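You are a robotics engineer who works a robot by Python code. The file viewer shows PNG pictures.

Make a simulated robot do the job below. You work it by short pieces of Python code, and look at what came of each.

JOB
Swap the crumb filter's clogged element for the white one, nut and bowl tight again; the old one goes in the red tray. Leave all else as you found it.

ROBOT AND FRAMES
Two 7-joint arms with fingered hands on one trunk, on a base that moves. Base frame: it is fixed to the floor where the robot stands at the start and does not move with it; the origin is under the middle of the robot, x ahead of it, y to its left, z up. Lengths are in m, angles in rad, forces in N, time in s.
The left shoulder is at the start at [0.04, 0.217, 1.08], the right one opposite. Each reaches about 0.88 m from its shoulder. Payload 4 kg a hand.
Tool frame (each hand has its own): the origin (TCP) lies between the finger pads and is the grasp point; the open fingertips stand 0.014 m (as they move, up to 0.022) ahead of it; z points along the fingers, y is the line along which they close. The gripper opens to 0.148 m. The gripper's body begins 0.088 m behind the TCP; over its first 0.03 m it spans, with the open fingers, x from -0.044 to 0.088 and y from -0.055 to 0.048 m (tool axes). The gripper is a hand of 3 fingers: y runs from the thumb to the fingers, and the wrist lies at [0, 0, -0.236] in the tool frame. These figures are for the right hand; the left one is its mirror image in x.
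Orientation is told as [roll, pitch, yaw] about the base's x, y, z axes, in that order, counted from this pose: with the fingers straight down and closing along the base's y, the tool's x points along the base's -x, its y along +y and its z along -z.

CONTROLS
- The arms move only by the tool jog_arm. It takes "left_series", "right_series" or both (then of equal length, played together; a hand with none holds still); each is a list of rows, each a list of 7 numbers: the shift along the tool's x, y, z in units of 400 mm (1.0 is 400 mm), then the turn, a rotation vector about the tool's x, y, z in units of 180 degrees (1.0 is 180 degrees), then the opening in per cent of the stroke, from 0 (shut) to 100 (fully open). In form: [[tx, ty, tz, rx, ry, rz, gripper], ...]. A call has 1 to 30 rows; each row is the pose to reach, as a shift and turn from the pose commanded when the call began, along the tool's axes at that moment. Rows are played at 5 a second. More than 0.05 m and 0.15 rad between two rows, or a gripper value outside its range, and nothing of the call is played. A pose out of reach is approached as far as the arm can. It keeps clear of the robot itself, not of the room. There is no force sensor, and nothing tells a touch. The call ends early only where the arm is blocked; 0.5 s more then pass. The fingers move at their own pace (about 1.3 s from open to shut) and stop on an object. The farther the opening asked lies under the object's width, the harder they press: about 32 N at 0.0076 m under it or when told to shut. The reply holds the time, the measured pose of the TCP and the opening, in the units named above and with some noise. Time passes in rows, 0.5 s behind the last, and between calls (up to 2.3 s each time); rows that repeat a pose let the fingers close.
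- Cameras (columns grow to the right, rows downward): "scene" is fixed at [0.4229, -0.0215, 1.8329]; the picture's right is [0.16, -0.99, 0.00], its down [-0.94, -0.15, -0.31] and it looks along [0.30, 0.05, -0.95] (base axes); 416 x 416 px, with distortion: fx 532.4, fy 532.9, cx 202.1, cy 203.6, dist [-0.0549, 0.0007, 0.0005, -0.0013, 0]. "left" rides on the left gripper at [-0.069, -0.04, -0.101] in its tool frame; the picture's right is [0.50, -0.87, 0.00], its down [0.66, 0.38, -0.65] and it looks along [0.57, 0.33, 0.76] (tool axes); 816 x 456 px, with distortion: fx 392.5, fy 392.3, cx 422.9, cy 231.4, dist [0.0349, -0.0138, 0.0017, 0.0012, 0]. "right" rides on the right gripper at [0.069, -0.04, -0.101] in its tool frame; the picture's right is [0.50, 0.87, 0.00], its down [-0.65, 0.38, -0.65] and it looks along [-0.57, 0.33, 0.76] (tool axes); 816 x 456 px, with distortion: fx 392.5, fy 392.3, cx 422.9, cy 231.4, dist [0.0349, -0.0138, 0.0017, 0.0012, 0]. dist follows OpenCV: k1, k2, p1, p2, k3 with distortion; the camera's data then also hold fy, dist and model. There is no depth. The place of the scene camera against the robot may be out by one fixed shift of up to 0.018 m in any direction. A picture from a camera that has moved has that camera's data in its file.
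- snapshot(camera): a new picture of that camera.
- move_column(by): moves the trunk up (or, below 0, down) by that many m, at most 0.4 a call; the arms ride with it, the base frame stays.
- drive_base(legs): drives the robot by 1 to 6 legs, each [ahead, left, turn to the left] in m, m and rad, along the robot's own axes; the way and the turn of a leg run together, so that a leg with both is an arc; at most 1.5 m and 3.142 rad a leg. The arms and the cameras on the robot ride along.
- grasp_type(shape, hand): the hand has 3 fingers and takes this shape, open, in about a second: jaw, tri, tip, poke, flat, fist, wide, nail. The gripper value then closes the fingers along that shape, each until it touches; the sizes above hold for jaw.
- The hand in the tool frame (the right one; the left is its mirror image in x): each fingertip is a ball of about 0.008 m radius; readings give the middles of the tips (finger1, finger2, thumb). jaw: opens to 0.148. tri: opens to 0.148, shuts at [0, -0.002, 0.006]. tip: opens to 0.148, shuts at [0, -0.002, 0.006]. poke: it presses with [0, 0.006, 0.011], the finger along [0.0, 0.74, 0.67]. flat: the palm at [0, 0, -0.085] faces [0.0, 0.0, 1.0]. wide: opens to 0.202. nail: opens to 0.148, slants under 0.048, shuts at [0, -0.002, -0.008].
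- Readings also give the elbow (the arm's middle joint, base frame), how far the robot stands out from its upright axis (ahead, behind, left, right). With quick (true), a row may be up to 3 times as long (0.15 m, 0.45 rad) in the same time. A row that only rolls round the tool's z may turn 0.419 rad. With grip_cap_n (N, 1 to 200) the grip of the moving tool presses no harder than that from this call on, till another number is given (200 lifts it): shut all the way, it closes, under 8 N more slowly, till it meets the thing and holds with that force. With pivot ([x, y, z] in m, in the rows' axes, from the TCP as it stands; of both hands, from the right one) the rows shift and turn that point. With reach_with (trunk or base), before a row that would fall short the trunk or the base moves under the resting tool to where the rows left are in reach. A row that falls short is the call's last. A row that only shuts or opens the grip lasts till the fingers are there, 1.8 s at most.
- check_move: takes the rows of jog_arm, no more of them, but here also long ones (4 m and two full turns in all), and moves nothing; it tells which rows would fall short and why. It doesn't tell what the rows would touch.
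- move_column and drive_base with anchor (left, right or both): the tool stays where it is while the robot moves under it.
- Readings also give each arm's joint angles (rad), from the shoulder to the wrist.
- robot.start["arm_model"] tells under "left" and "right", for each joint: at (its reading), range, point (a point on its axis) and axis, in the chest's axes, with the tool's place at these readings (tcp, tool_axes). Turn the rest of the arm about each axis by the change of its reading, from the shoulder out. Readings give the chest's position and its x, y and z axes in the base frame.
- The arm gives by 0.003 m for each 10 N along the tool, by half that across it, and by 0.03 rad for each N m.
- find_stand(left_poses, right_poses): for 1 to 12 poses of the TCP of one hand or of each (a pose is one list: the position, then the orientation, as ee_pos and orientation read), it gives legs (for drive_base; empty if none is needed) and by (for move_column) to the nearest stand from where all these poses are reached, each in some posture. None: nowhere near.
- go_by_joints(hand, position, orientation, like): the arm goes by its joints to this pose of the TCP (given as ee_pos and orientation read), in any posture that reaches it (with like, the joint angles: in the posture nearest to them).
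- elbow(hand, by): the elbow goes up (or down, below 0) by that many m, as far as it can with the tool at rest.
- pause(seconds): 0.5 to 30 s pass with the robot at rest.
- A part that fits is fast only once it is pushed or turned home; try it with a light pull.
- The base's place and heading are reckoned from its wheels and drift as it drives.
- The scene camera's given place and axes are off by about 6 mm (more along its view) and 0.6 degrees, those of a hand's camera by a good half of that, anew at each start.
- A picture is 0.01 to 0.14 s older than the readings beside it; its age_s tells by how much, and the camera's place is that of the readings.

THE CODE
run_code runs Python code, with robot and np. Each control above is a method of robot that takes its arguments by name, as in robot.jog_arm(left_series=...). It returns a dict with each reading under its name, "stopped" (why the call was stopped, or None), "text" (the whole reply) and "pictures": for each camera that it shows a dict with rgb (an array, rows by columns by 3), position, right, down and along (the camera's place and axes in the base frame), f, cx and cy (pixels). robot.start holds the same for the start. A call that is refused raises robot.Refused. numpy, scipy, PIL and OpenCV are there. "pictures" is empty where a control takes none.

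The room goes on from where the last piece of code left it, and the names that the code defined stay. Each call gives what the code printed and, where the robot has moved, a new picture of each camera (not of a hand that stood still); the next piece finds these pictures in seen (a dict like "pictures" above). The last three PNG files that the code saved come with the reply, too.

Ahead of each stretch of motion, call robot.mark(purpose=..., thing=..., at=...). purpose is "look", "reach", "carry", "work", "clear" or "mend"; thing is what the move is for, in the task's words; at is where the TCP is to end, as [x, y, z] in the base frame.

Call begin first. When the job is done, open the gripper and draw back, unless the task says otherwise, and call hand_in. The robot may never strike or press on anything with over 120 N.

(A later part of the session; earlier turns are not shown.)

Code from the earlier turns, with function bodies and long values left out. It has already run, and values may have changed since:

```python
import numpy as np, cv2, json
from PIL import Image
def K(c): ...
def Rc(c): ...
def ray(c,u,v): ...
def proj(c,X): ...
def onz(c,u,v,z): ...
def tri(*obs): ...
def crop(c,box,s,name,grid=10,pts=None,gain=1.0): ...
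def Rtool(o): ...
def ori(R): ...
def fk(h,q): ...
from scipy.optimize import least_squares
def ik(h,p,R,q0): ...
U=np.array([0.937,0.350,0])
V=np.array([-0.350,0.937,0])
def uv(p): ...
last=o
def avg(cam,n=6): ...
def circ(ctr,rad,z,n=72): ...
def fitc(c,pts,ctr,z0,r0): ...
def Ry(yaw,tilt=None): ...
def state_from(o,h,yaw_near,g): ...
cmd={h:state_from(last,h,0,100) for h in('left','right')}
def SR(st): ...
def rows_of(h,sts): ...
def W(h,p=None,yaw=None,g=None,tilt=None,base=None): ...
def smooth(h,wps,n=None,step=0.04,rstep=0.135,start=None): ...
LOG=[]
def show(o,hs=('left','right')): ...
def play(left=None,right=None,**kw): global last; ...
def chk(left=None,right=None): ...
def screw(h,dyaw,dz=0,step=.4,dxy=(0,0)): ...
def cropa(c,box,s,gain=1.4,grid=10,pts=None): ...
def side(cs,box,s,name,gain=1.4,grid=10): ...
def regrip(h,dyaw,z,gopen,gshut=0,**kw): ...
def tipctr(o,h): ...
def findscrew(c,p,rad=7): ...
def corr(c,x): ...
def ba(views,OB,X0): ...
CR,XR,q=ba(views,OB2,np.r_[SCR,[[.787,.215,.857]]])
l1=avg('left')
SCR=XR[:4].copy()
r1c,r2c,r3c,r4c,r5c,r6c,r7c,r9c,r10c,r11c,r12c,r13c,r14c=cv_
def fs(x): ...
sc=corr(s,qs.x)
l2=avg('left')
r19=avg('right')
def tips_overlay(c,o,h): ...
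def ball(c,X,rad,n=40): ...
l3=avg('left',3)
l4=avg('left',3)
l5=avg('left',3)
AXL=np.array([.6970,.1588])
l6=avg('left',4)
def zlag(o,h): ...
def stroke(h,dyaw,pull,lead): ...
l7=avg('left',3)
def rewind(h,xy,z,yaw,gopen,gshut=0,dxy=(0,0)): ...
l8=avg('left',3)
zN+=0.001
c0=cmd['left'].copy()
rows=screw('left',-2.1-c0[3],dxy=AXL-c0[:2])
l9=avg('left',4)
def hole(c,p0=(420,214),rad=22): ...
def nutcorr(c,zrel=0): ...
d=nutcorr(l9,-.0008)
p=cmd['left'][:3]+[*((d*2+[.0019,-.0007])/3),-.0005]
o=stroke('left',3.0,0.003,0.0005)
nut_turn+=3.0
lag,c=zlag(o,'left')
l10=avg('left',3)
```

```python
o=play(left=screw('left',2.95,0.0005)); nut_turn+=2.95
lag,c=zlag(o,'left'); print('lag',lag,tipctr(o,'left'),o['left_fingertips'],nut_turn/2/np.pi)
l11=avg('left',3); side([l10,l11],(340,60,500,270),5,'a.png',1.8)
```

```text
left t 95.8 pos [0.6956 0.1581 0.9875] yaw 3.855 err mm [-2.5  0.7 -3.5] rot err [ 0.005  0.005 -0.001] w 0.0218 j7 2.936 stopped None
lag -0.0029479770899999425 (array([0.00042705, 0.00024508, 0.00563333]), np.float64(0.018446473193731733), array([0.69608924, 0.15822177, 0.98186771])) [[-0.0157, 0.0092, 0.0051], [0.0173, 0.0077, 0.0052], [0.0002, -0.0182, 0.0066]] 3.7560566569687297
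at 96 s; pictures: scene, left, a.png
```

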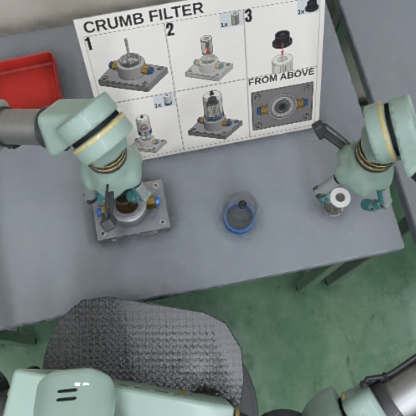

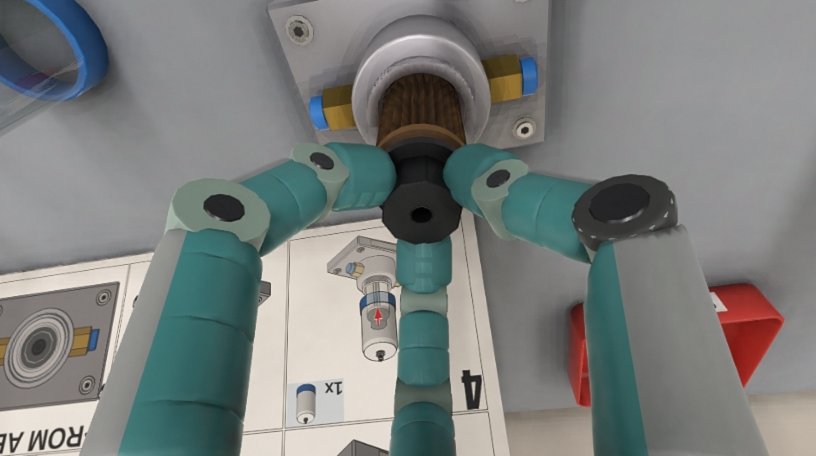

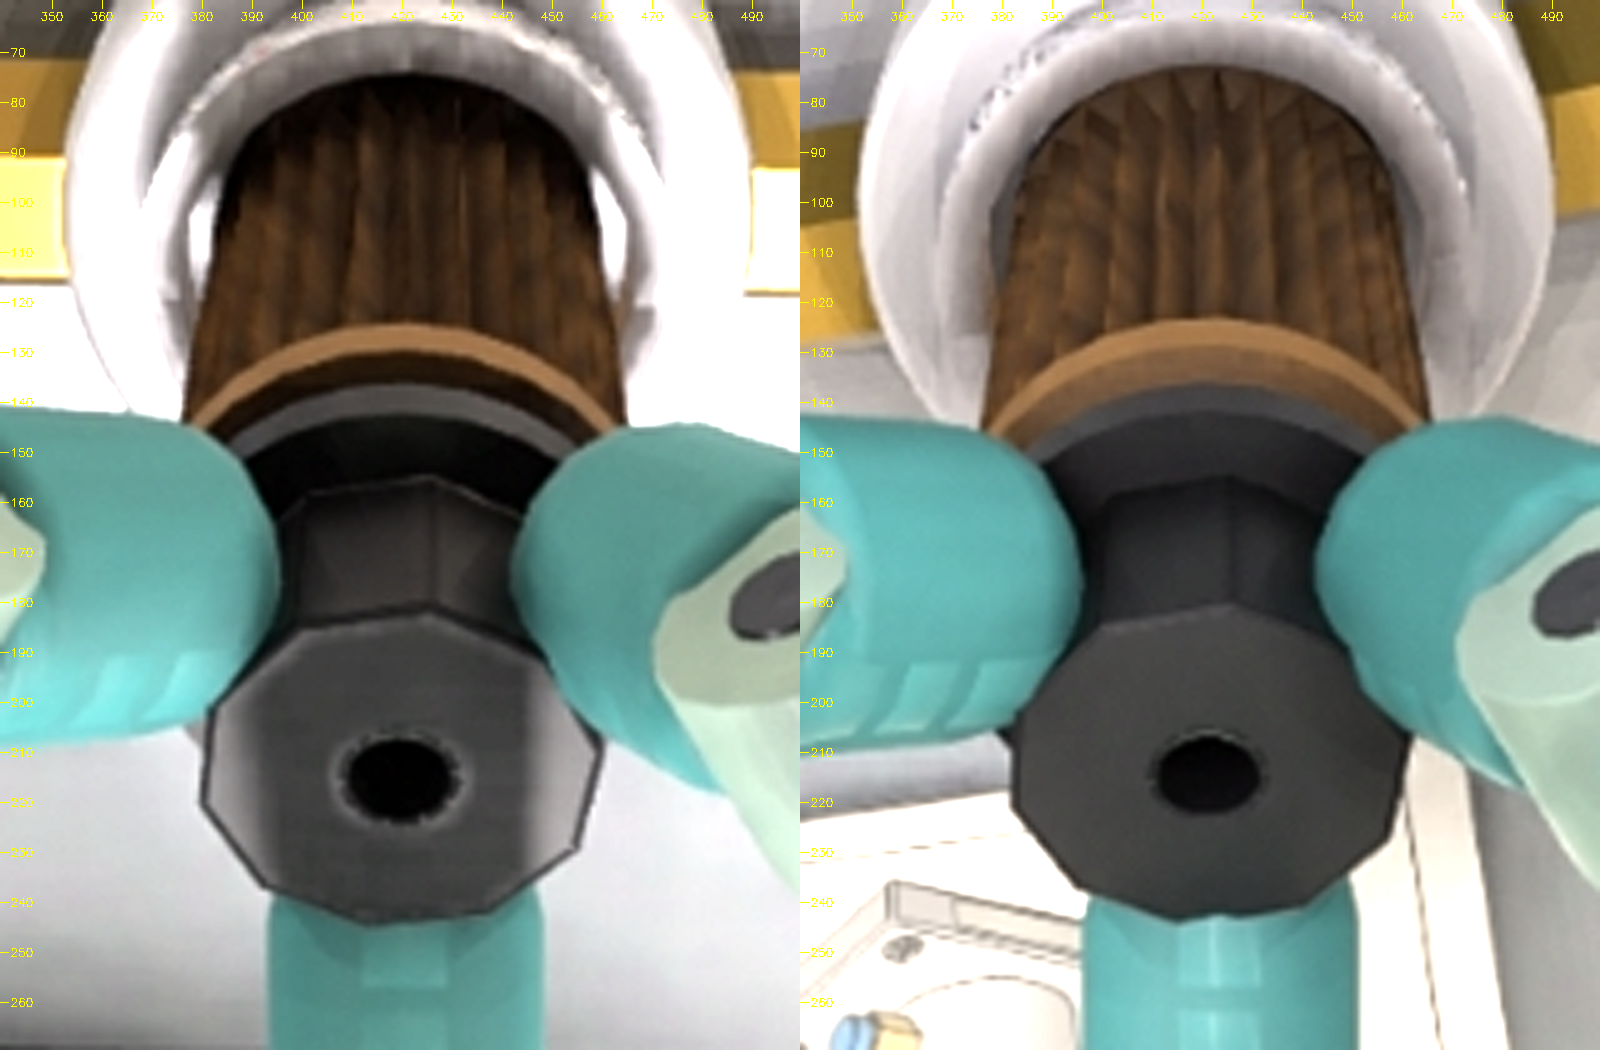

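```python
def nut_regrip(z,yaw,cap=16,zrel=0):
    play(left=[W('left',[*cmd['left'][:2],z],g=26)])
    o=play(left=screw('left',yaw-cmd['left'][3]))
    c=avg('left',2); d=nutcorr(c,zrel); print('hole',hole(c)[0].round(1),'corr mm',(d*1000).round(1))
    if np.linalg.norm(d)>0.004: raise RuntimeError('nut far off')
    p=cmd['left'][:3]+[*d,0]
    rows=([W('left',p)] if np.linalg.norm(d)>.0007 else [])
    o=play(left=rows+[W('left',p if rows else None,g=0)],grip_cap_n=cap); print(tipctr(o,'left'),o['left_fingertips'])
    return o,c
o,c=nut_regrip(0.988,-2.1)
o=stroke('left',3.0,0.003,0.0005); nut_turn+=3.0
lag,c=zlag(o,'left'); print('lag',lag,tipctr(o,'left'),o['left_fingertips'],nut_turn/2/np.pi)
l12=avg('left',3); side([l11,l12],(340,60,500,270),5,'a.png',1.8)
```

```text
left t 97.1 pos [0.6971 0.1575 0.9879] yaw 3.852 err mm [-1.   0.1 -0.1] rot err [ 0.002  0.004 -0.005] w 0.0371 j7 2.92 stopped None
left t 100.8 pos [0.697  0.1575 0.9866] yaw -2.102 err mm [-1.1  0.1 -1.4] rot err [-0.002  0.001 -0.006] w 0.0377 j7 -2.782 stopped None
hole [421.8 217.3] corr mm [0.8 0.8]
left t 102.4 pos [0.6973 0.1585 0.9862] yaw -2.100 err mm [-1.5  0.3 -1.8] rot err [-0.     0.    -0.007] w 0.02 j7 -2.787 stopped None
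(array([-3.07205390e-04, -2.42596266e-05,  6.36666667e-03]), np.float64(0.018375741786103336), array([0.6971698 , 0.15824976, 0.97983212])) [[-0.0162, 0.0092, 0.0069], [0.0157, 0.009, 0.0064], [-0.0003, -0.0184, 0.0058]]
left t 104.7 pos [0.6966 0.1586 0.9922] yaw 0.898 err mm [-2.2  0.4  0.7] rot err [-0.002  0.005 -0.005] w 0.0186 j7 0.168 stopped None
lag -0.0006098008599999538 (array([-0.00026226,  0.00125411,  0.00566667]), np.float64(0.017966318366912735), array([0.69581177, 0.15961413, 0.98653406])) [[-0.0159, 0.0101, 0.0066], [0.0157, 0.0095, 0.0047], [0.0004, -0.0167, 0.0057]] 4.233521486244416
at 105 s; pictures: scene, left, a.png
```

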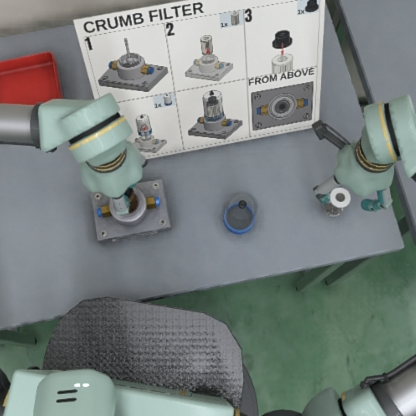

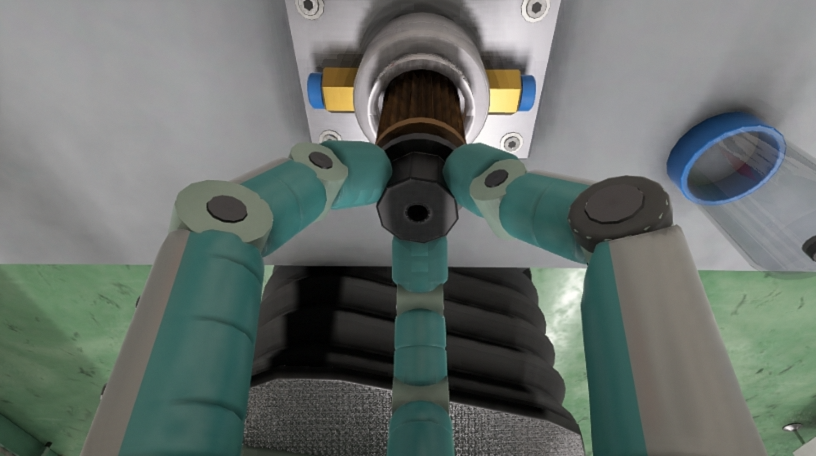

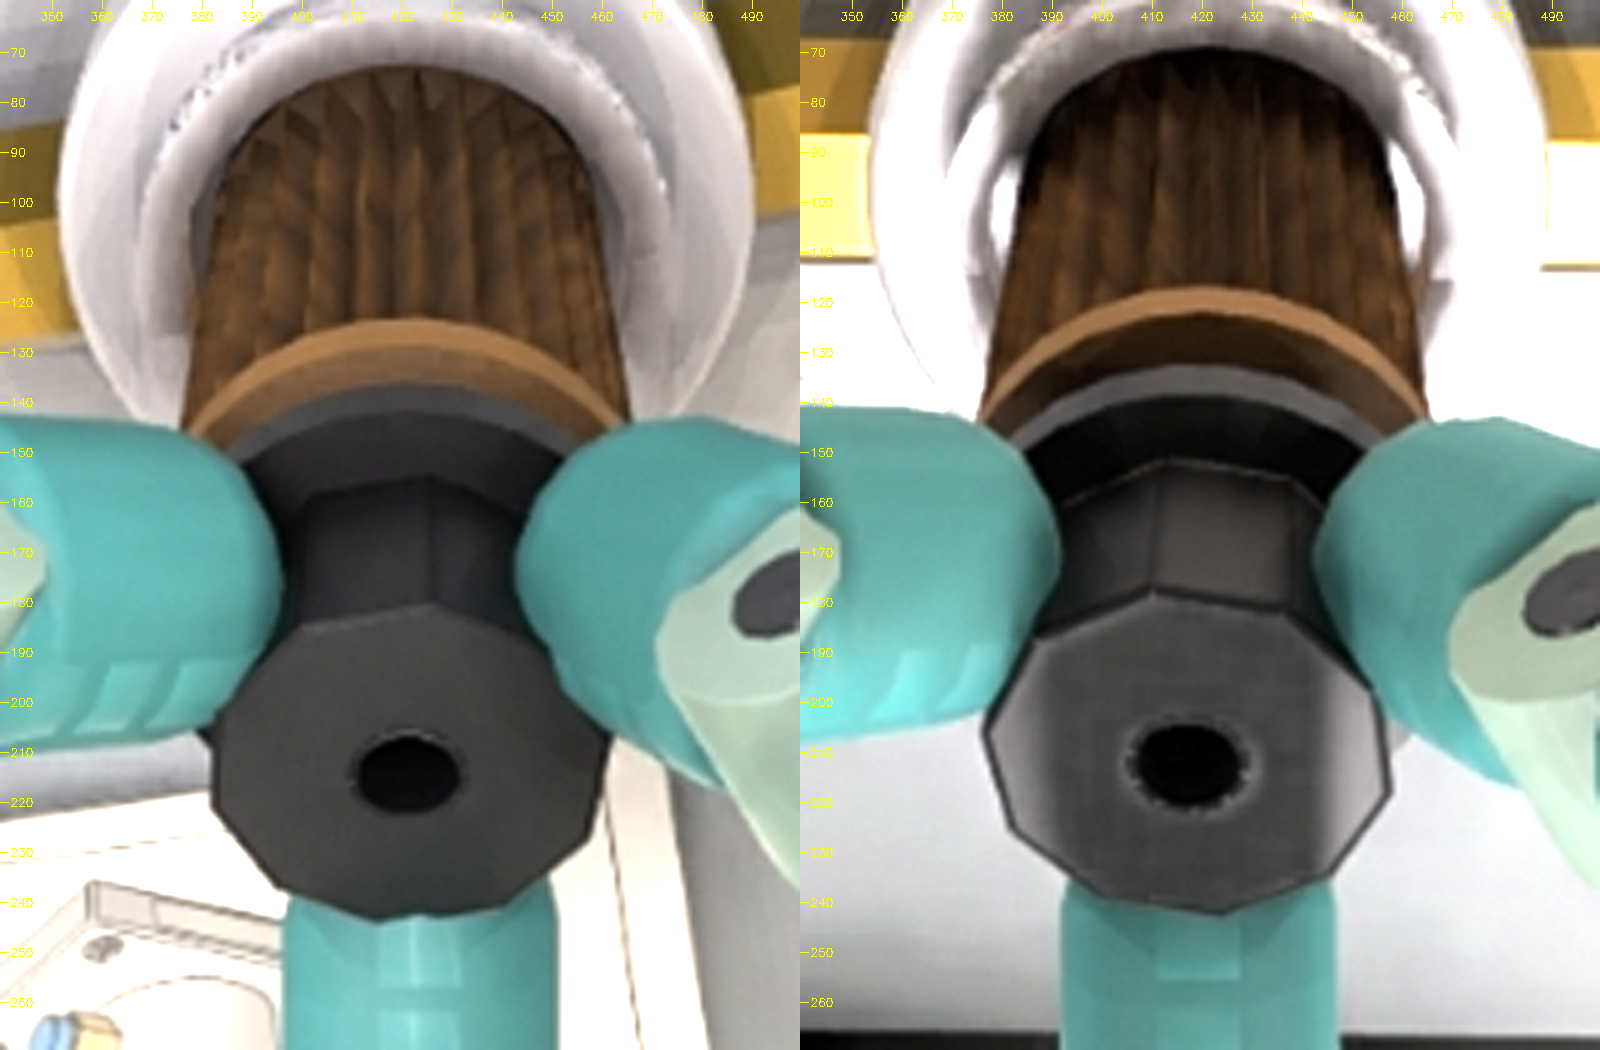

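```python
NUT=np.array([.669,.3246])
robot.mark(purpose="carry",thing="nut",at=[*NUT,0.871])
c0=cmd['left'].copy()
o=play(left=[W('left',[*c0[:2],z]) for z in(.996,1.006,1.014)])
l13=avg('left',3); print(hole(l13))
crop(l13,(340,30,500,270),4,'a.png',gain=1.8)
```

```text
left t 105.8 pos [0.6975 0.1579 1.0124] yaw 0.898 err mm [-1.3 -0.3 -1.6] rot err [-0.002  0.005 -0.005] w 0.0196 j7 0.127 stopped None
(array([419.33214286, 210.68928571]), np.int32(280))
at 106 s; pictures: scene, left, a.png
```

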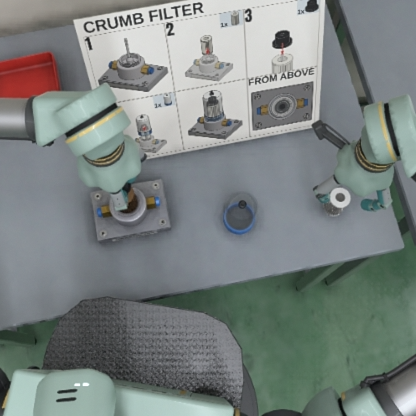

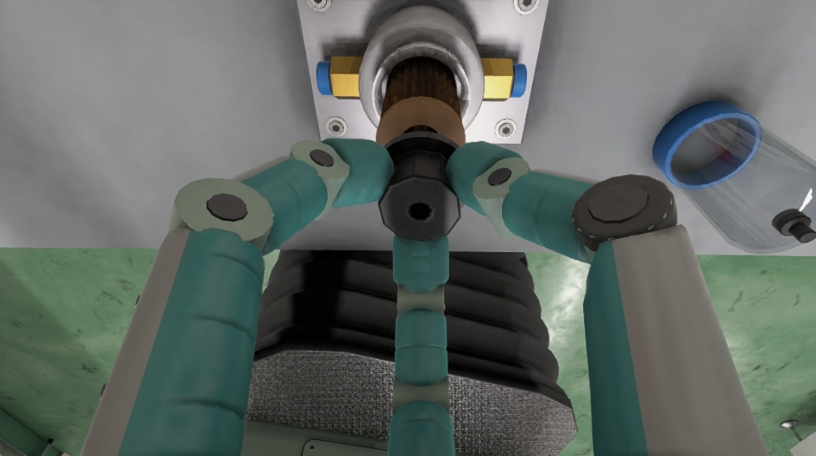

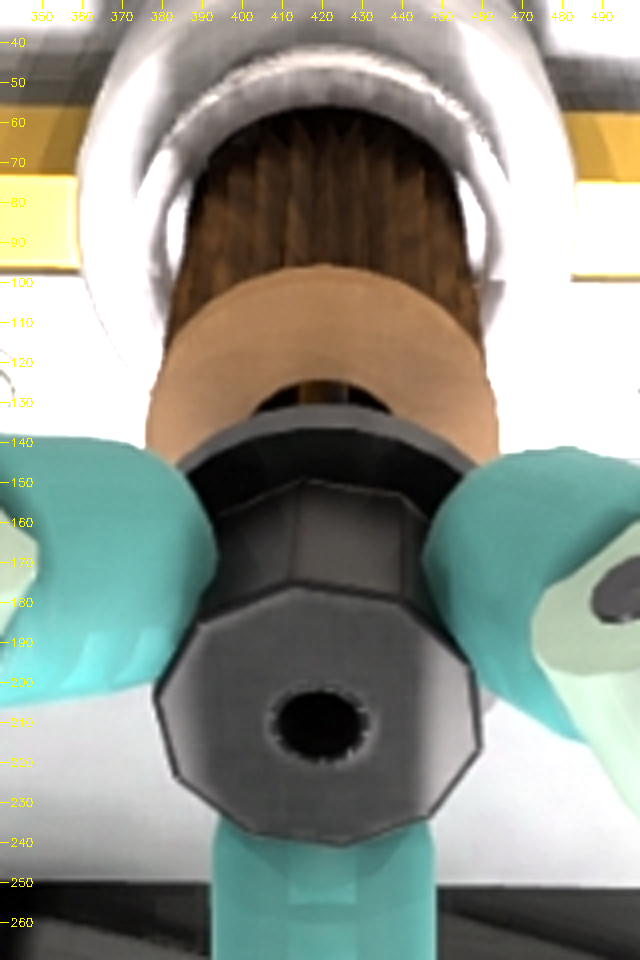

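```python
r20=avg('right',4)
for rr in(r19,r20):
    c=corr(rr,CR); print(rr['position'],tri((c,431.6,138.3),(sc,339.8,197.2)))
    toppts=[(387.5,138),(432,95.8),(475.8,136),(431,176.8),(400,108.5),(463,108),(399,165),(463,165)]
    def f(x): return [np.linalg.norm(onz(c,*p,x[2])[:2]-x[:2])-.0191 for p in toppts]
    qq=least_squares(f,[.77,-.22,.91]); print(qq.x.round(4),np.abs(qq.fun).max())
Ll=smooth('left',[W('left',[.697,.175,1.024],.95),W('left',[.682,.27,.99],1.25),W('left',[*NUT,.92],1.45),W('left',[*NUT,.877],1.45)],step=.03)
o=play(left=Ll); l14=avg('left',3); print(hole(l14),tipctr(o,'left'))
```

```text
[ 0.8092 -0.1556  1.0647] (array([ 0.77016432, -0.2227167 ,  0.91183514]), [0.0017, 0.0017])
[ 0.7698 -0.2257  0.9102] 0.00016276745391553132
[ 0.81   -0.1541  1.0657] (array([ 0.77039771, -0.22257551,  0.91071202]), [0.0013, 0.0013])
[ 0.7705 -0.2241  0.9113] 0.0001649532197704126
left t 109.3 pos [0.6689 0.3268 0.8752] yaw 1.450 err mm [-0.1  2.2 -1.8] rot err [-0.     0.004 -0.008] w 0.0195 j7 0.522 stopped None
(array([419.74193548, 211.13870968]), np.int32(310)) (array([-0.00081921,  0.00021217,  0.00563333]), np.float64(0.017817103518640857), array([0.66883064, 0.32766201, 0.86956949]))
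at 109 s; pictures: scene, left
```

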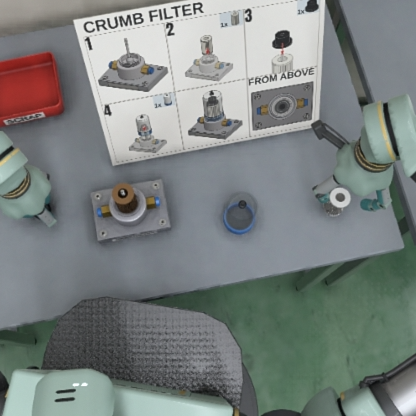

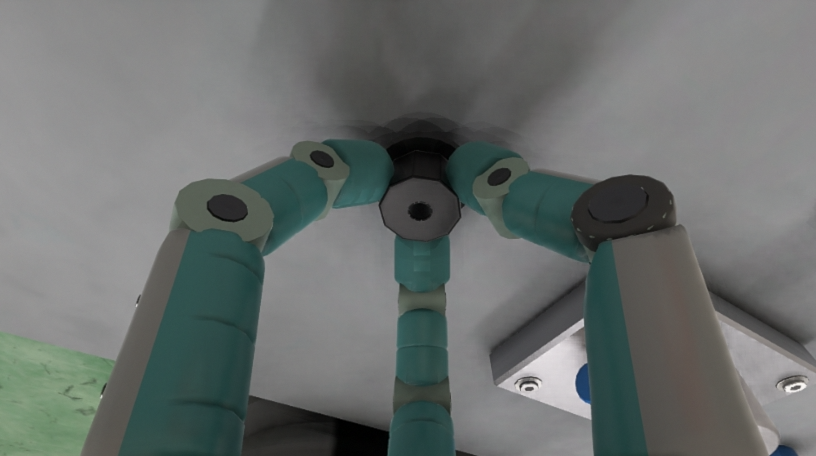

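```python
lviews=[l1,l2,l4,l5,l6,l7,l8,l9,l10,l11,l12,l13,l14]
OBL=[]
for vi,c in enumerate(lviews):
    for k in range(4):
        p=proj(c,SCR[k])[0]-[1,4]; f=findscrew(c,p)
        if f is not None and f[2]>22: OBL.append((vi,k,f[0],f[1]))
for it in range(3):
    CL,XL,ql=ba(lviews,OBL,SCR); res=np.abs(ql.fun[:2*len(OBL)]).reshape(-1,2).max(1)*.4
    print(len(OBL),res.max().round(2)); OBL=[b for b,r_ in zip(OBL,res) if r_<max(.8,res.max()*.6)]
print(CL.round(4),XL.round(4),XL.mean(0).round(4),[b[:2] for b in OBL])
el=ql.x[6+12:].reshape(-1,6); lc=[corr(corr(c,el[i]),CL) for i,c in enumerate(lviews)]
print('nut seated',tri((lc[0],*hole(l1,(418,124))[0]),(lc[1],*hole(l2)[0])))
c=lc[-1]; 
crop(l14,(340,90,500,250),6,'a.png',gain=2.2)
```

```text
24 1.14
22 0.3
22 0.3
[ 0.0014  0.0008  0.0006  0.0019 -0.0019  0.0045] [[0.6812 0.0937 0.8751]
 [0.6416 0.1978 0.8732]
 [0.75   0.1192 0.8732]
 [0.7112 0.2231 0.8738]] [0.696  0.1584 0.8738] [(0, 1), (0, 2), (0, 3), (1, 1), (2, 0), (2, 3), (3, 0), (3, 3), (4, 1), (5, 0), (5, 3), (6, 0), (6, 3), (7, 1), (8, 0), (9, 0), (9, 3), (10, 0), (11, 0), (11, 1), (12, 1), (12, 2)]
nut seated (array([0.69483342, 0.15748501, 0.98675673]), [0.0003, 0.0003])
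at 109 s; pictures: a.png
```

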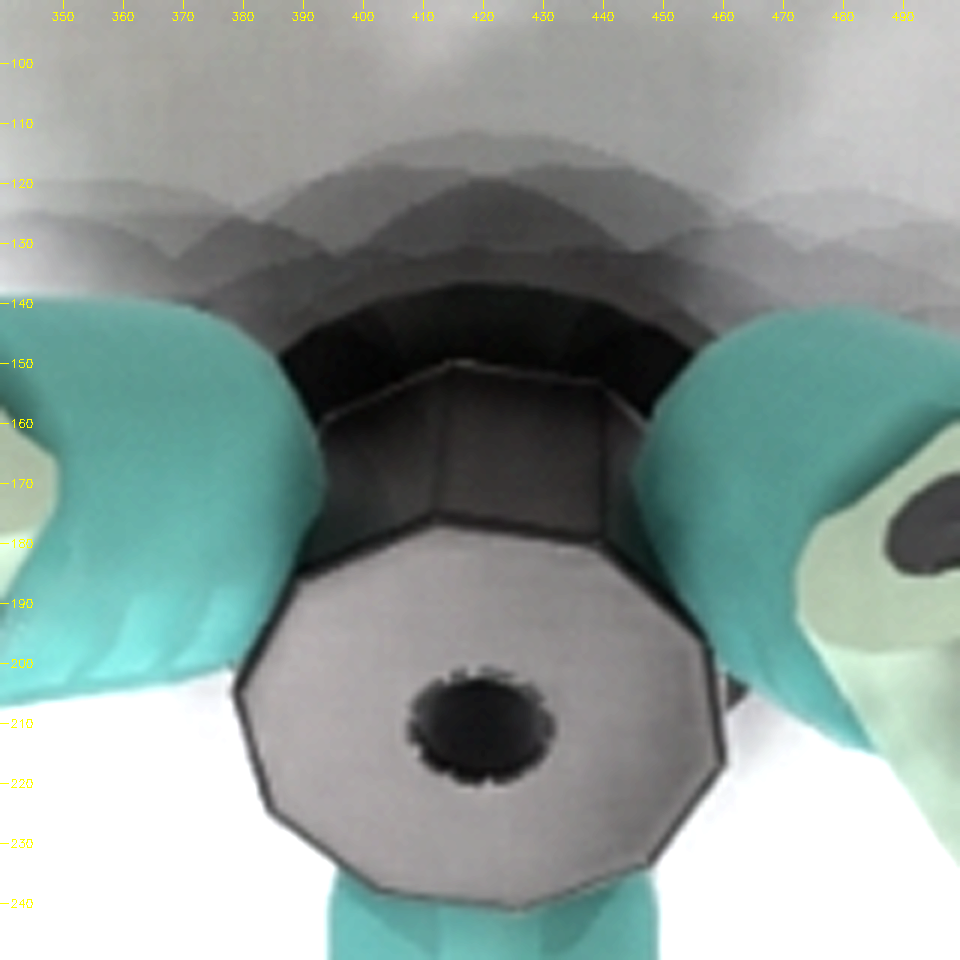

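```python
o=play(left=[W('left',[*NUT,.8715])]); lag,c=zlag(o,'left'); print(lag)
l15=avg('left',3); print(hole(l15))
side([l14,l15],(340,90,500,250),5,'a.png',2.2)
```

```text
left t 110.2 pos [0.6691 0.325  0.8699] yaw 1.450 err mm [ 0.1  0.4 -1.6] rot err [-0.     0.004 -0.009] w 0.0198 j7 0.527 stopped None
-0.000990298204999962
(array([421.5       , 212.60130719]), np.int32(306))
at 110 s; pictures: scene, left, a.png
```

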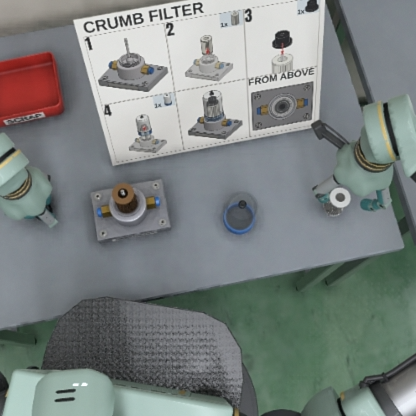

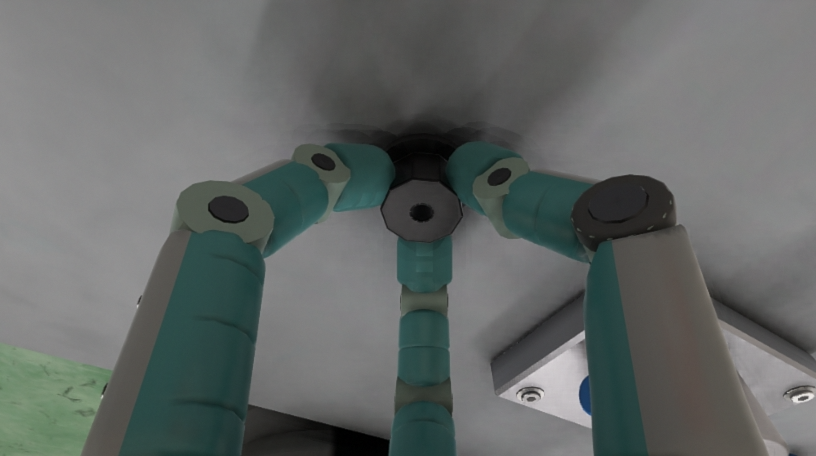

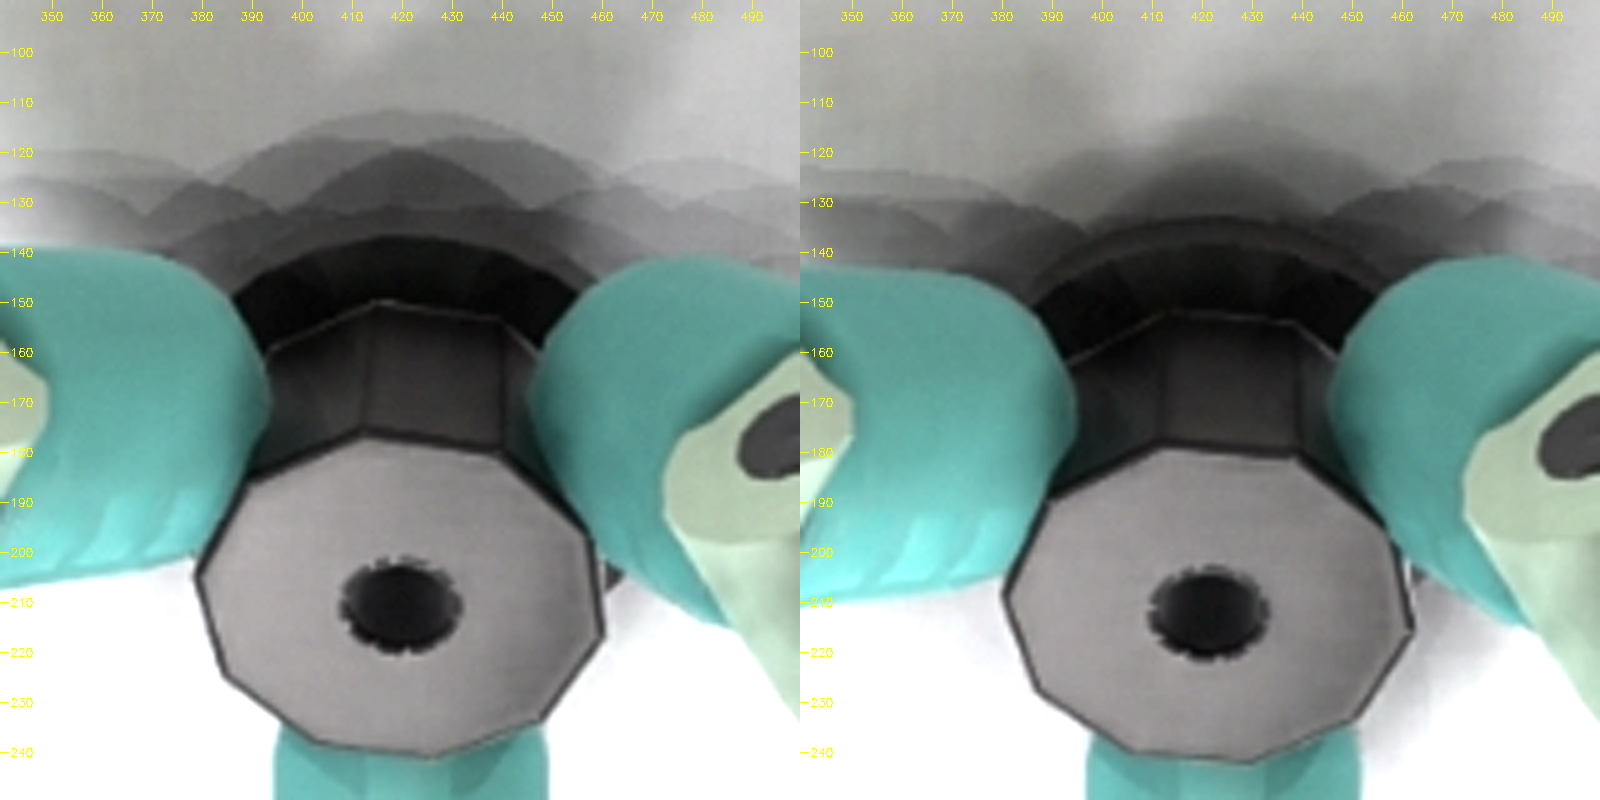

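```python
robot.mark(purpose="clear",thing="nut",at=[*NUT,0.93])
o=play(left=[W('left',g=30)]); l16=avg('left',3); print(hole(l16)); NUTcmd=cmd['left'].copy()
p,Rw,_=tips_overlay(r20,last,'right'); dE=np.array([0.7705,-0.2241])-p[:2]; print(p,dE,Rw[:,2])
ELc=cmd['right'][:2]+dE
robot.mark(purpose="reach",thing="clogged element",at=[.6962,.1585,0.951])
AXL=np.array([.6977,.1582])
Ll=smooth('left',[W('left',[*NUT,.915],1.45,36),W('left',[.68,.28,.99],1.6,41),W('left',[.695,.185,1.015],1.85,41),W('left',[*AXL,.985],1.95,41),W('left',[*AXL,.952],1.95,41)],step=.033)
Rr=smooth('right',[W('right',[*ELc,.93]),W('right',[*ELc,.899],g=41)],n=6)
Rr=[cmd['right'].copy()]*(len(Ll)-len(Rr))+Rr
for b in Ll: print(b.round(3))
o=play(Ll,Rr)
l17=avg('left',3); r21=avg('right',3)
```

```text
left t 111.4 pos [0.6691 0.3249 0.8697] yaw 1.448 err mm [ 0.1  0.3 -1.8] rot err [-0.002  0.004 -0.007] w 0.0434 j7 0.529 stopped None
(array([421.99003322, 208.85714286]), np.int32(301))
[ 0.76915142 -0.22267153  0.96475585] [ 0.00134858 -0.00142847] [-9.8384000e-04 -9.2880000e-05 -9.9996328e-01]
[ 0.669  0.325  0.887  1.45   0.     0.    32.417]
[ 0.669  0.324  0.918  1.45   0.     0.    36.275]
[ 0.671  0.316  0.947  1.482  0.     0.    38.658]
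[ 0.676  0.299  0.973  1.539  0.     0.    40.346]
[ 0.681  0.275  0.993  1.613  0.     0.    41.   ]
[ 0.686  0.247  1.004  1.687  0.     0.    41.   ]
[ 0.691  0.217  1.011  1.76   0.     0.    41.   ]
[ 0.695  0.187  1.015  1.844  0.     0.    41.   ]
[ 0.697  0.163  0.998  1.932  0.     0.    41.   ]
[ 0.698  0.158  0.968  1.95   0.     0.    41.   ]
[ 0.698  0.158  0.952  1.95   0.     0.    41.   ]
left t 115.1 pos [0.6963 0.1578 0.9527] yaw 1.943 err mm [-1.4 -0.4  0.7] rot err [-0.007  0.004 -0.005] w 0.0591 j7 1.239 stopped None
right t 115.1 pos [ 0.7702 -0.2259  0.8991] yaw 3.651 err mm [-1.1 -1.3  0.1] rot err [ 0.001 -0.001 -0.   ] w 0.0601 j7 -1.745 stopped None
at 115 s; pictures: scene, right, left
```

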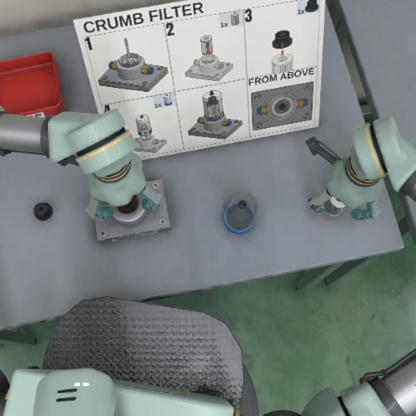

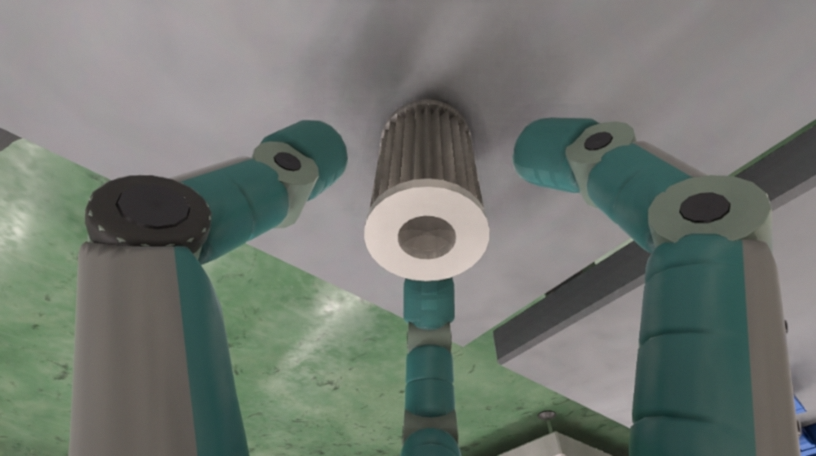

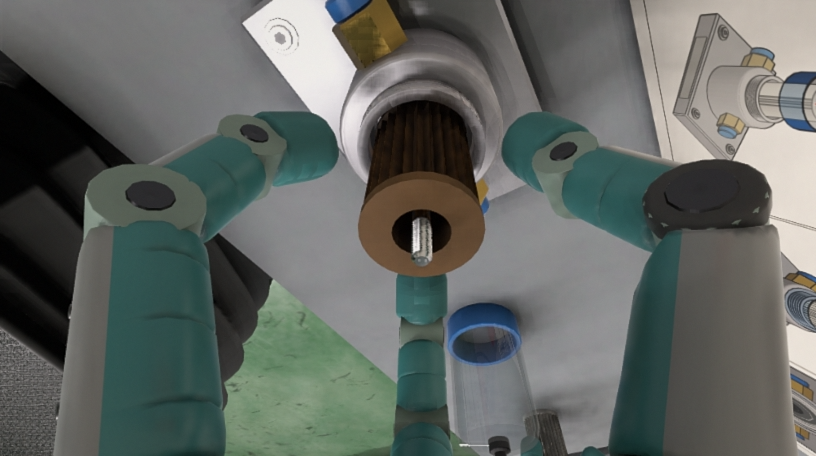

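```python
o=play([W('left',g=0)],[W('right',g=0)],grip_cap_n=12); print(tipctr(o,'left'),tipctr(o,'right'))
l18=avg('left',3); r22=avg('right',3)
TRAY=0.995*U+0.085*V; print(TRAY)
robot.mark(purpose="carry",thing="clogged element",at=[TRAY[0],TRAY[1],0.905])
c0=cmd['left'].copy()
o=play(left=[W('left',[*c0[:2],z]) for z in(.954,.957,.961)]); print(tipctr(o,'left'))
l19=avg('left',3); side([l18,l19],(330,20,510,290),4,'a.png',1.5)
```

```text
left t 116.8 pos [0.6966 0.1576 0.9522] yaw 1.943 err mm [-1.1 -0.6  0.2] rot err [-0.007  0.004 -0.005] w 0.0334 j7 1.239 stopped None
right t 116.8 pos [ 0.7704 -0.2259  0.8989] yaw 3.651 err mm [-0.9 -1.3 -0.1] rot err [ 0.001 -0.002  0.001] w 0.0327 j7 -1.745 stopped None
(array([-0.00142651, -0.00087184,  0.0058    ]), np.float64(0.02412207682002335), array([0.69692155, 0.15926934, 0.9464082 ])) (array([ 0.00143985, -0.00159955,  0.00646667]), np.float64(0.02393797982796059), array([ 0.77086848, -0.22381325,  0.89242887]))
[0.902565 0.427895 0.      ]
left t 117.9 pos [0.6963 0.1578 0.9606] yaw 1.943 err mm [-1.4 -0.4 -0.4] rot err [-0.007  0.004 -0.005] w 0.0334 j7 1.222 stopped None
(array([-0.00034209, -0.00104319,  0.0059    ]), np.float64(0.023879558092695465), array([0.69717603, 0.15852189, 0.95470706]))
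at 118 s; pictures: scene, right, left, a.png
```

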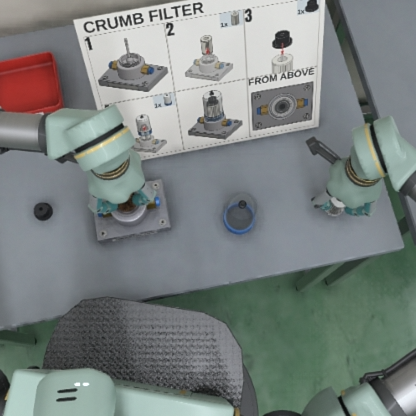

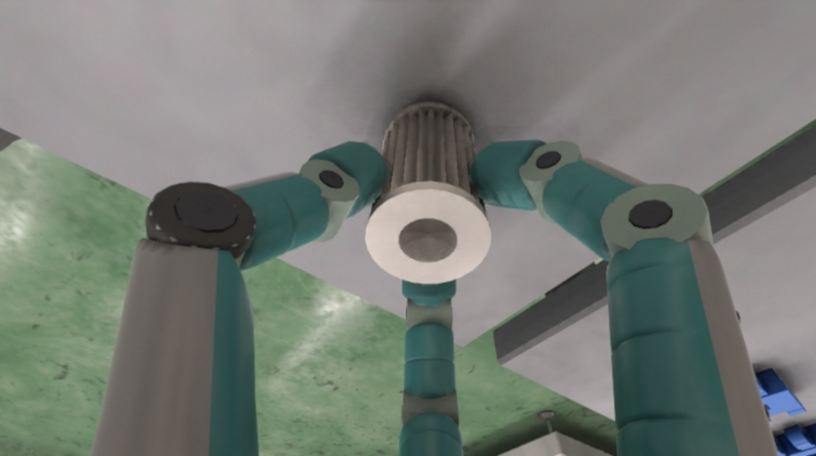

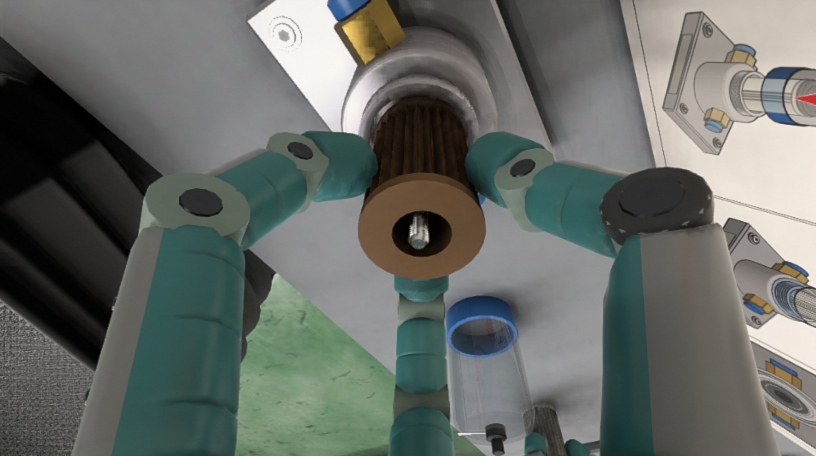

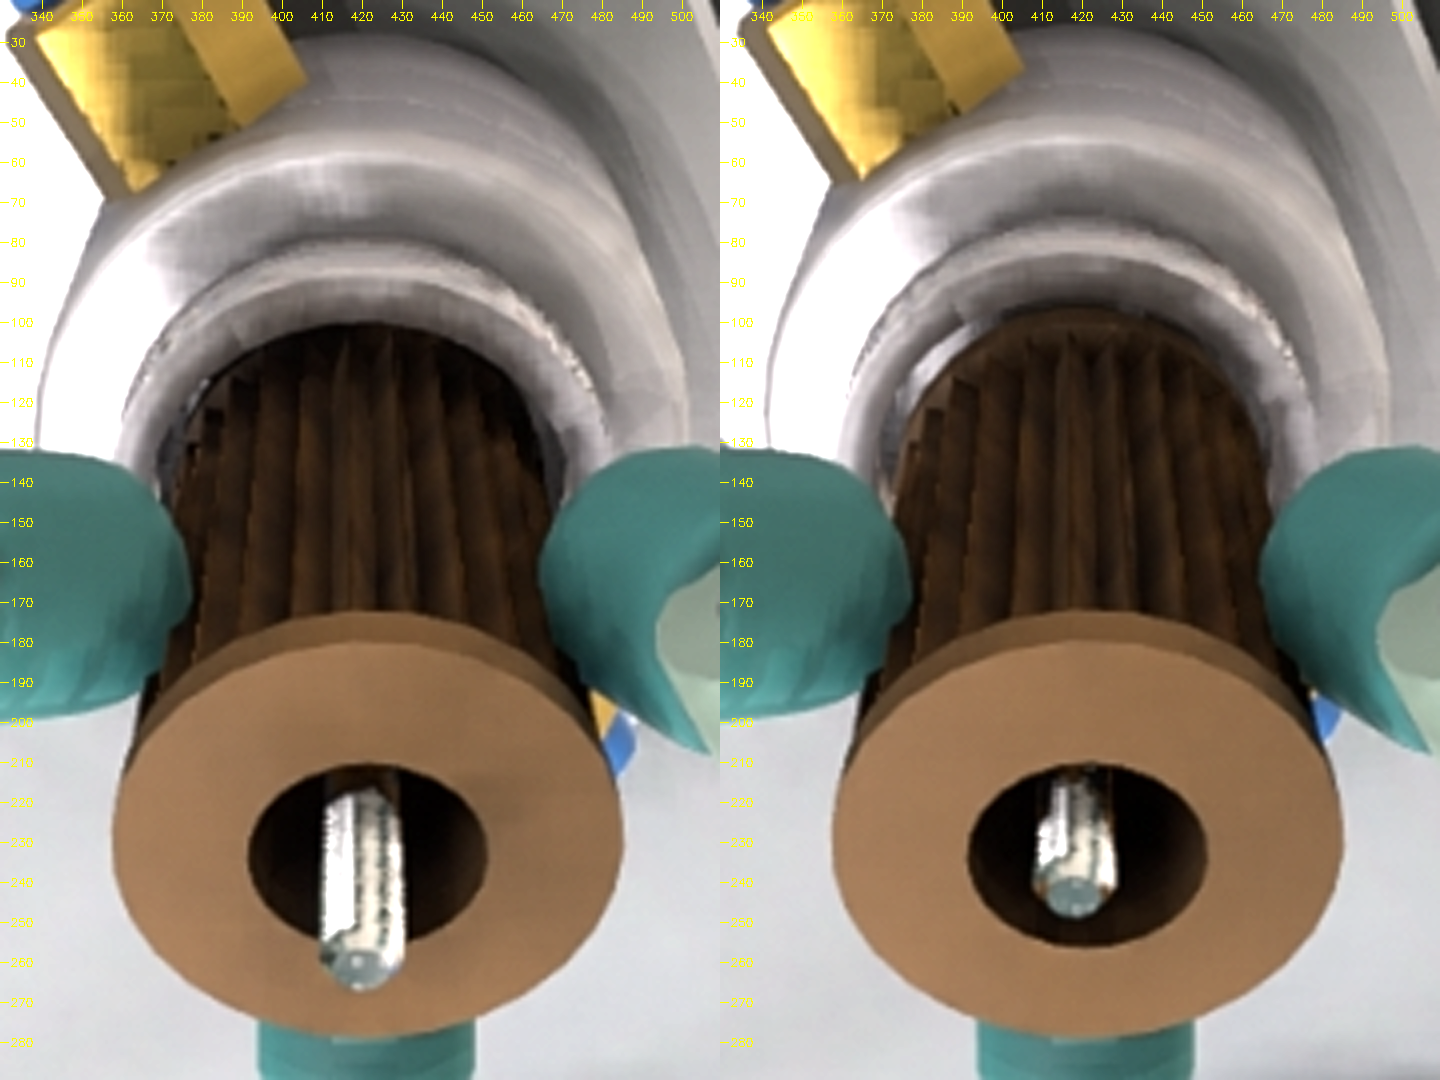

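```python
cl=lc[1]
tr=np.array([[.882,.334],[.8275,.478],[.935,.521],[.993,.385]])
pts=np.vstack([proj(cl,np.c_[np.linspace(tr[i],tr[(i+1)%4],15),np.full(15,.892)]) for i in range(4)]+[proj(cl,circ(TRAY,.02,.855,24))])
A_=cropa(cl,(440,310,640,450),4,1.0,20,pts)
cl=lc[3]
pts=np.vstack([proj(r2c,np.c_[np.linspace(tr[i],tr[(i+1)%4],15),np.full(15,.892)]) for i in range(4)]+[proj(r2c,circ(TRAY,.02,.855,24))])
B_=cropa(r2c,(510,230,710,370),4,1.0,20,pts)
Image.fromarray(np.hstack([A_,B_])).save('a.png')
def UV(u,v,z): return [*(u*U+v*V)[:2],z]
c0=cmd['left'].copy()
Ll=smooth('left',[W('left',[*c0[:2],1.0]),W('left',[*c0[:2],1.042]),W('left',UV(.725,-.05,1.058),2.0),W('left',UV(.83,.06,1.04),2.2),W('left',UV(.96,.085,.995),2.4),W('left',UV(.995,.085,.95),2.5),W('left',UV(.995,.085,.909),2.5)],step=.032)
c1=cmd['right'].copy()
Rr=smooth('right',[W('right',[*c1[:2],.95]),W('right',[.762,-.19,1.02],3.7),W('right',[.725,-.05,1.06],3.85),W('right',[.70,.12,1.06],4.05),W('right',[.6965,.159,1.04],4.1)],step=.036)
n=max(len(Ll),len(Rr)+3); Rr=[c1]*(n-len(Rr))+Rr; Ll=Ll+[Ll[-1]]*(n-len(Ll))
for a,b in zip(Rr,Ll): print(a[:4].round(3),b[:4].round(3),uv(b).round(3),np.linalg.norm(a[:2]-b[:2]).round(3))
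chk(Ll,Rr)
```

```text
[ 0.771 -0.225  0.899  3.65 ] [0.698 0.158 0.977 1.95 ] [ 0.709 -0.096] 0.39
[ 0.771 -0.225  0.899  3.65 ] [0.698 0.158 1.008 1.95 ] [ 0.709 -0.096] 0.39
[ 0.771 -0.225  0.899  3.65 ] [0.698 0.158 1.039 1.95 ] [ 0.709 -0.096] 0.39
[ 0.771 -0.225  0.917  3.65 ] [0.697 0.182 1.055 1.974] [ 0.717 -0.073] 0.414
[ 0.771 -0.225  0.953  3.65 ] [0.697 0.213 1.058 2.008] [ 0.728 -0.044] 0.444
[ 0.769 -0.215  0.987  3.665] [0.702 0.244 1.056 2.045] [ 0.744 -0.017] 0.464
[ 0.763 -0.195  1.016  3.693] [0.713 0.273 1.053 2.082] [0.763 0.007] 0.471
[ 0.755 -0.166  1.034  3.729] [0.726 0.301 1.049 2.122] [0.786 0.028] 0.468
[ 0.746 -0.133  1.046  3.763] [0.742 0.328 1.045 2.163] [0.81  0.047] 0.461
[ 0.737 -0.1    1.055  3.797] [0.761 0.352 1.039 2.211] [0.836 0.063] 0.452
[ 0.728 -0.065  1.059  3.833] [0.785 0.371 1.031 2.255] [0.865 0.073] 0.44
[ 0.721 -0.03   1.06   3.872] [0.81  0.387 1.023 2.295] [0.895 0.079] 0.427
[0.715 0.005 1.06  3.912] [0.837 0.401 1.013 2.336] [0.924 0.083] 0.414
[0.71  0.04  1.06  3.954] [0.862 0.412 1.    2.383] [0.952 0.085] 0.402
[0.705 0.076 1.06  3.996] [0.885 0.422 0.981 2.444] [0.977 0.085] 0.39
[0.701 0.111 1.06  4.039] [0.902 0.428 0.956 2.497] [0.995 0.085] 0.375
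[0.698 0.144 1.05  4.081] [0.903 0.428 0.925 2.5  ] [0.995 0.085] 0.35
[0.696 0.159 1.04  4.1  ] [0.903 0.428 0.909 2.5  ] [0.995 0.085] 0.339
every row is in reach
left fingertips at the last pose, as now bent (base frame): [[0.878, 0.431, 0.905], [0.912, 0.407, 0.906], [0.917, 0.448, 0.905]]
right fingertips at the last pose, as now bent (base frame): [[0.717, 0.168, 1.035], [0.693, 0.136, 1.034], [0.676, 0.172, 1.034]]
at 118 s; pictures: scene, a.png
```

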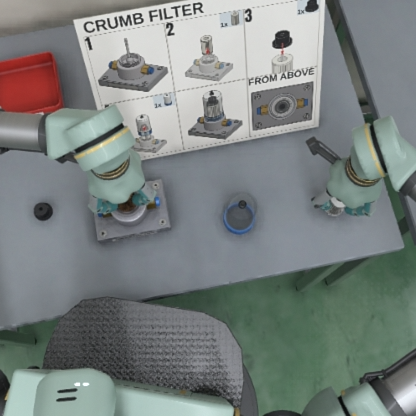

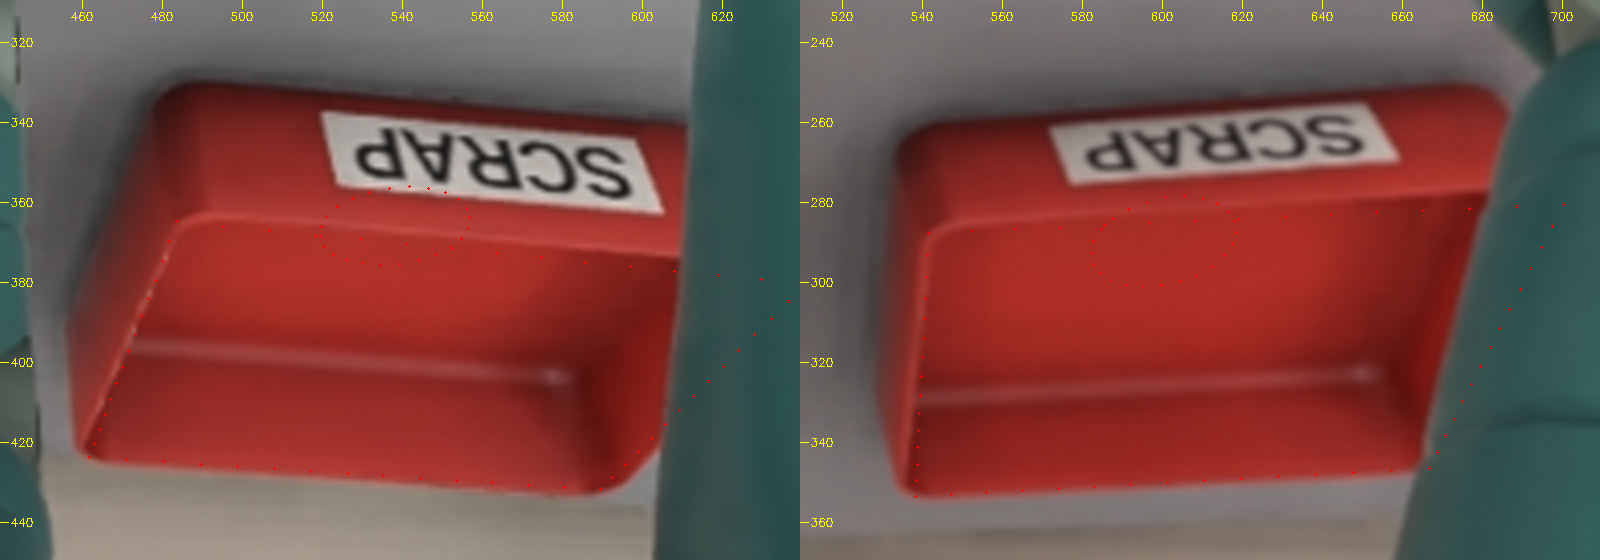

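```python
Ll=smooth('left',[W('left',[*c0[:2],1.0]),W('left',[*c0[:2],1.056]),W('left',UV(.725,-.05,1.07),2.0),W('left',UV(.83,.06,1.05),2.2),W('left',UV(.96,.085,.995),2.4),W('left',UV(.995,.085,.95),2.5),W('left',UV(.995,.085,.908),2.5)],step=.03)
Rr=smooth('right',[W('right',[*c1[:2],.95]),W('right',[.762,-.19,1.02],3.7),W('right',[.725,-.05,1.06],3.85),W('right',[.70,.12,1.06],4.05),W('right',[.6965,.159,1.04],4.1)],step=.034)
n=max(len(Ll),len(Rr)+3); Rr=[c1]*(n-len(Rr))+Rr; Ll=Ll+[Ll[-1]]*(n-len(Ll))
o=play(Ll,Rr); print(tipctr(o,'left'),tipctr(o,'right'))
l20=avg('left',3); r23=avg('right',5)
```

```text
left t 123.2 pos [0.9018 0.4284 0.9108] yaw 2.494 err mm [-0.8  0.5  2.8] rot err [-0.006  0.002 -0.006] w 0.0336 j7 0.651 stopped None
right t 123.2 pos [0.6954 0.1616 1.0413] yaw 4.106 err mm [-1.1  2.6  1.3] rot err [ 0.006  0.001 -0.001] w 0.0331 j7 -1.63 stopped None
(array([-0.00133961, -0.00026949,  0.00566667]), np.float64(0.02471481130895244), array([0.90092936, 0.42943199, 0.90512944])) (array([ 0.00124898, -0.00047879,  0.00583333]), np.float64(0.023244894553380763), array([0.69572146, 0.16290402, 1.03546792]))
at 123 s; pictures: scene, right, left
```

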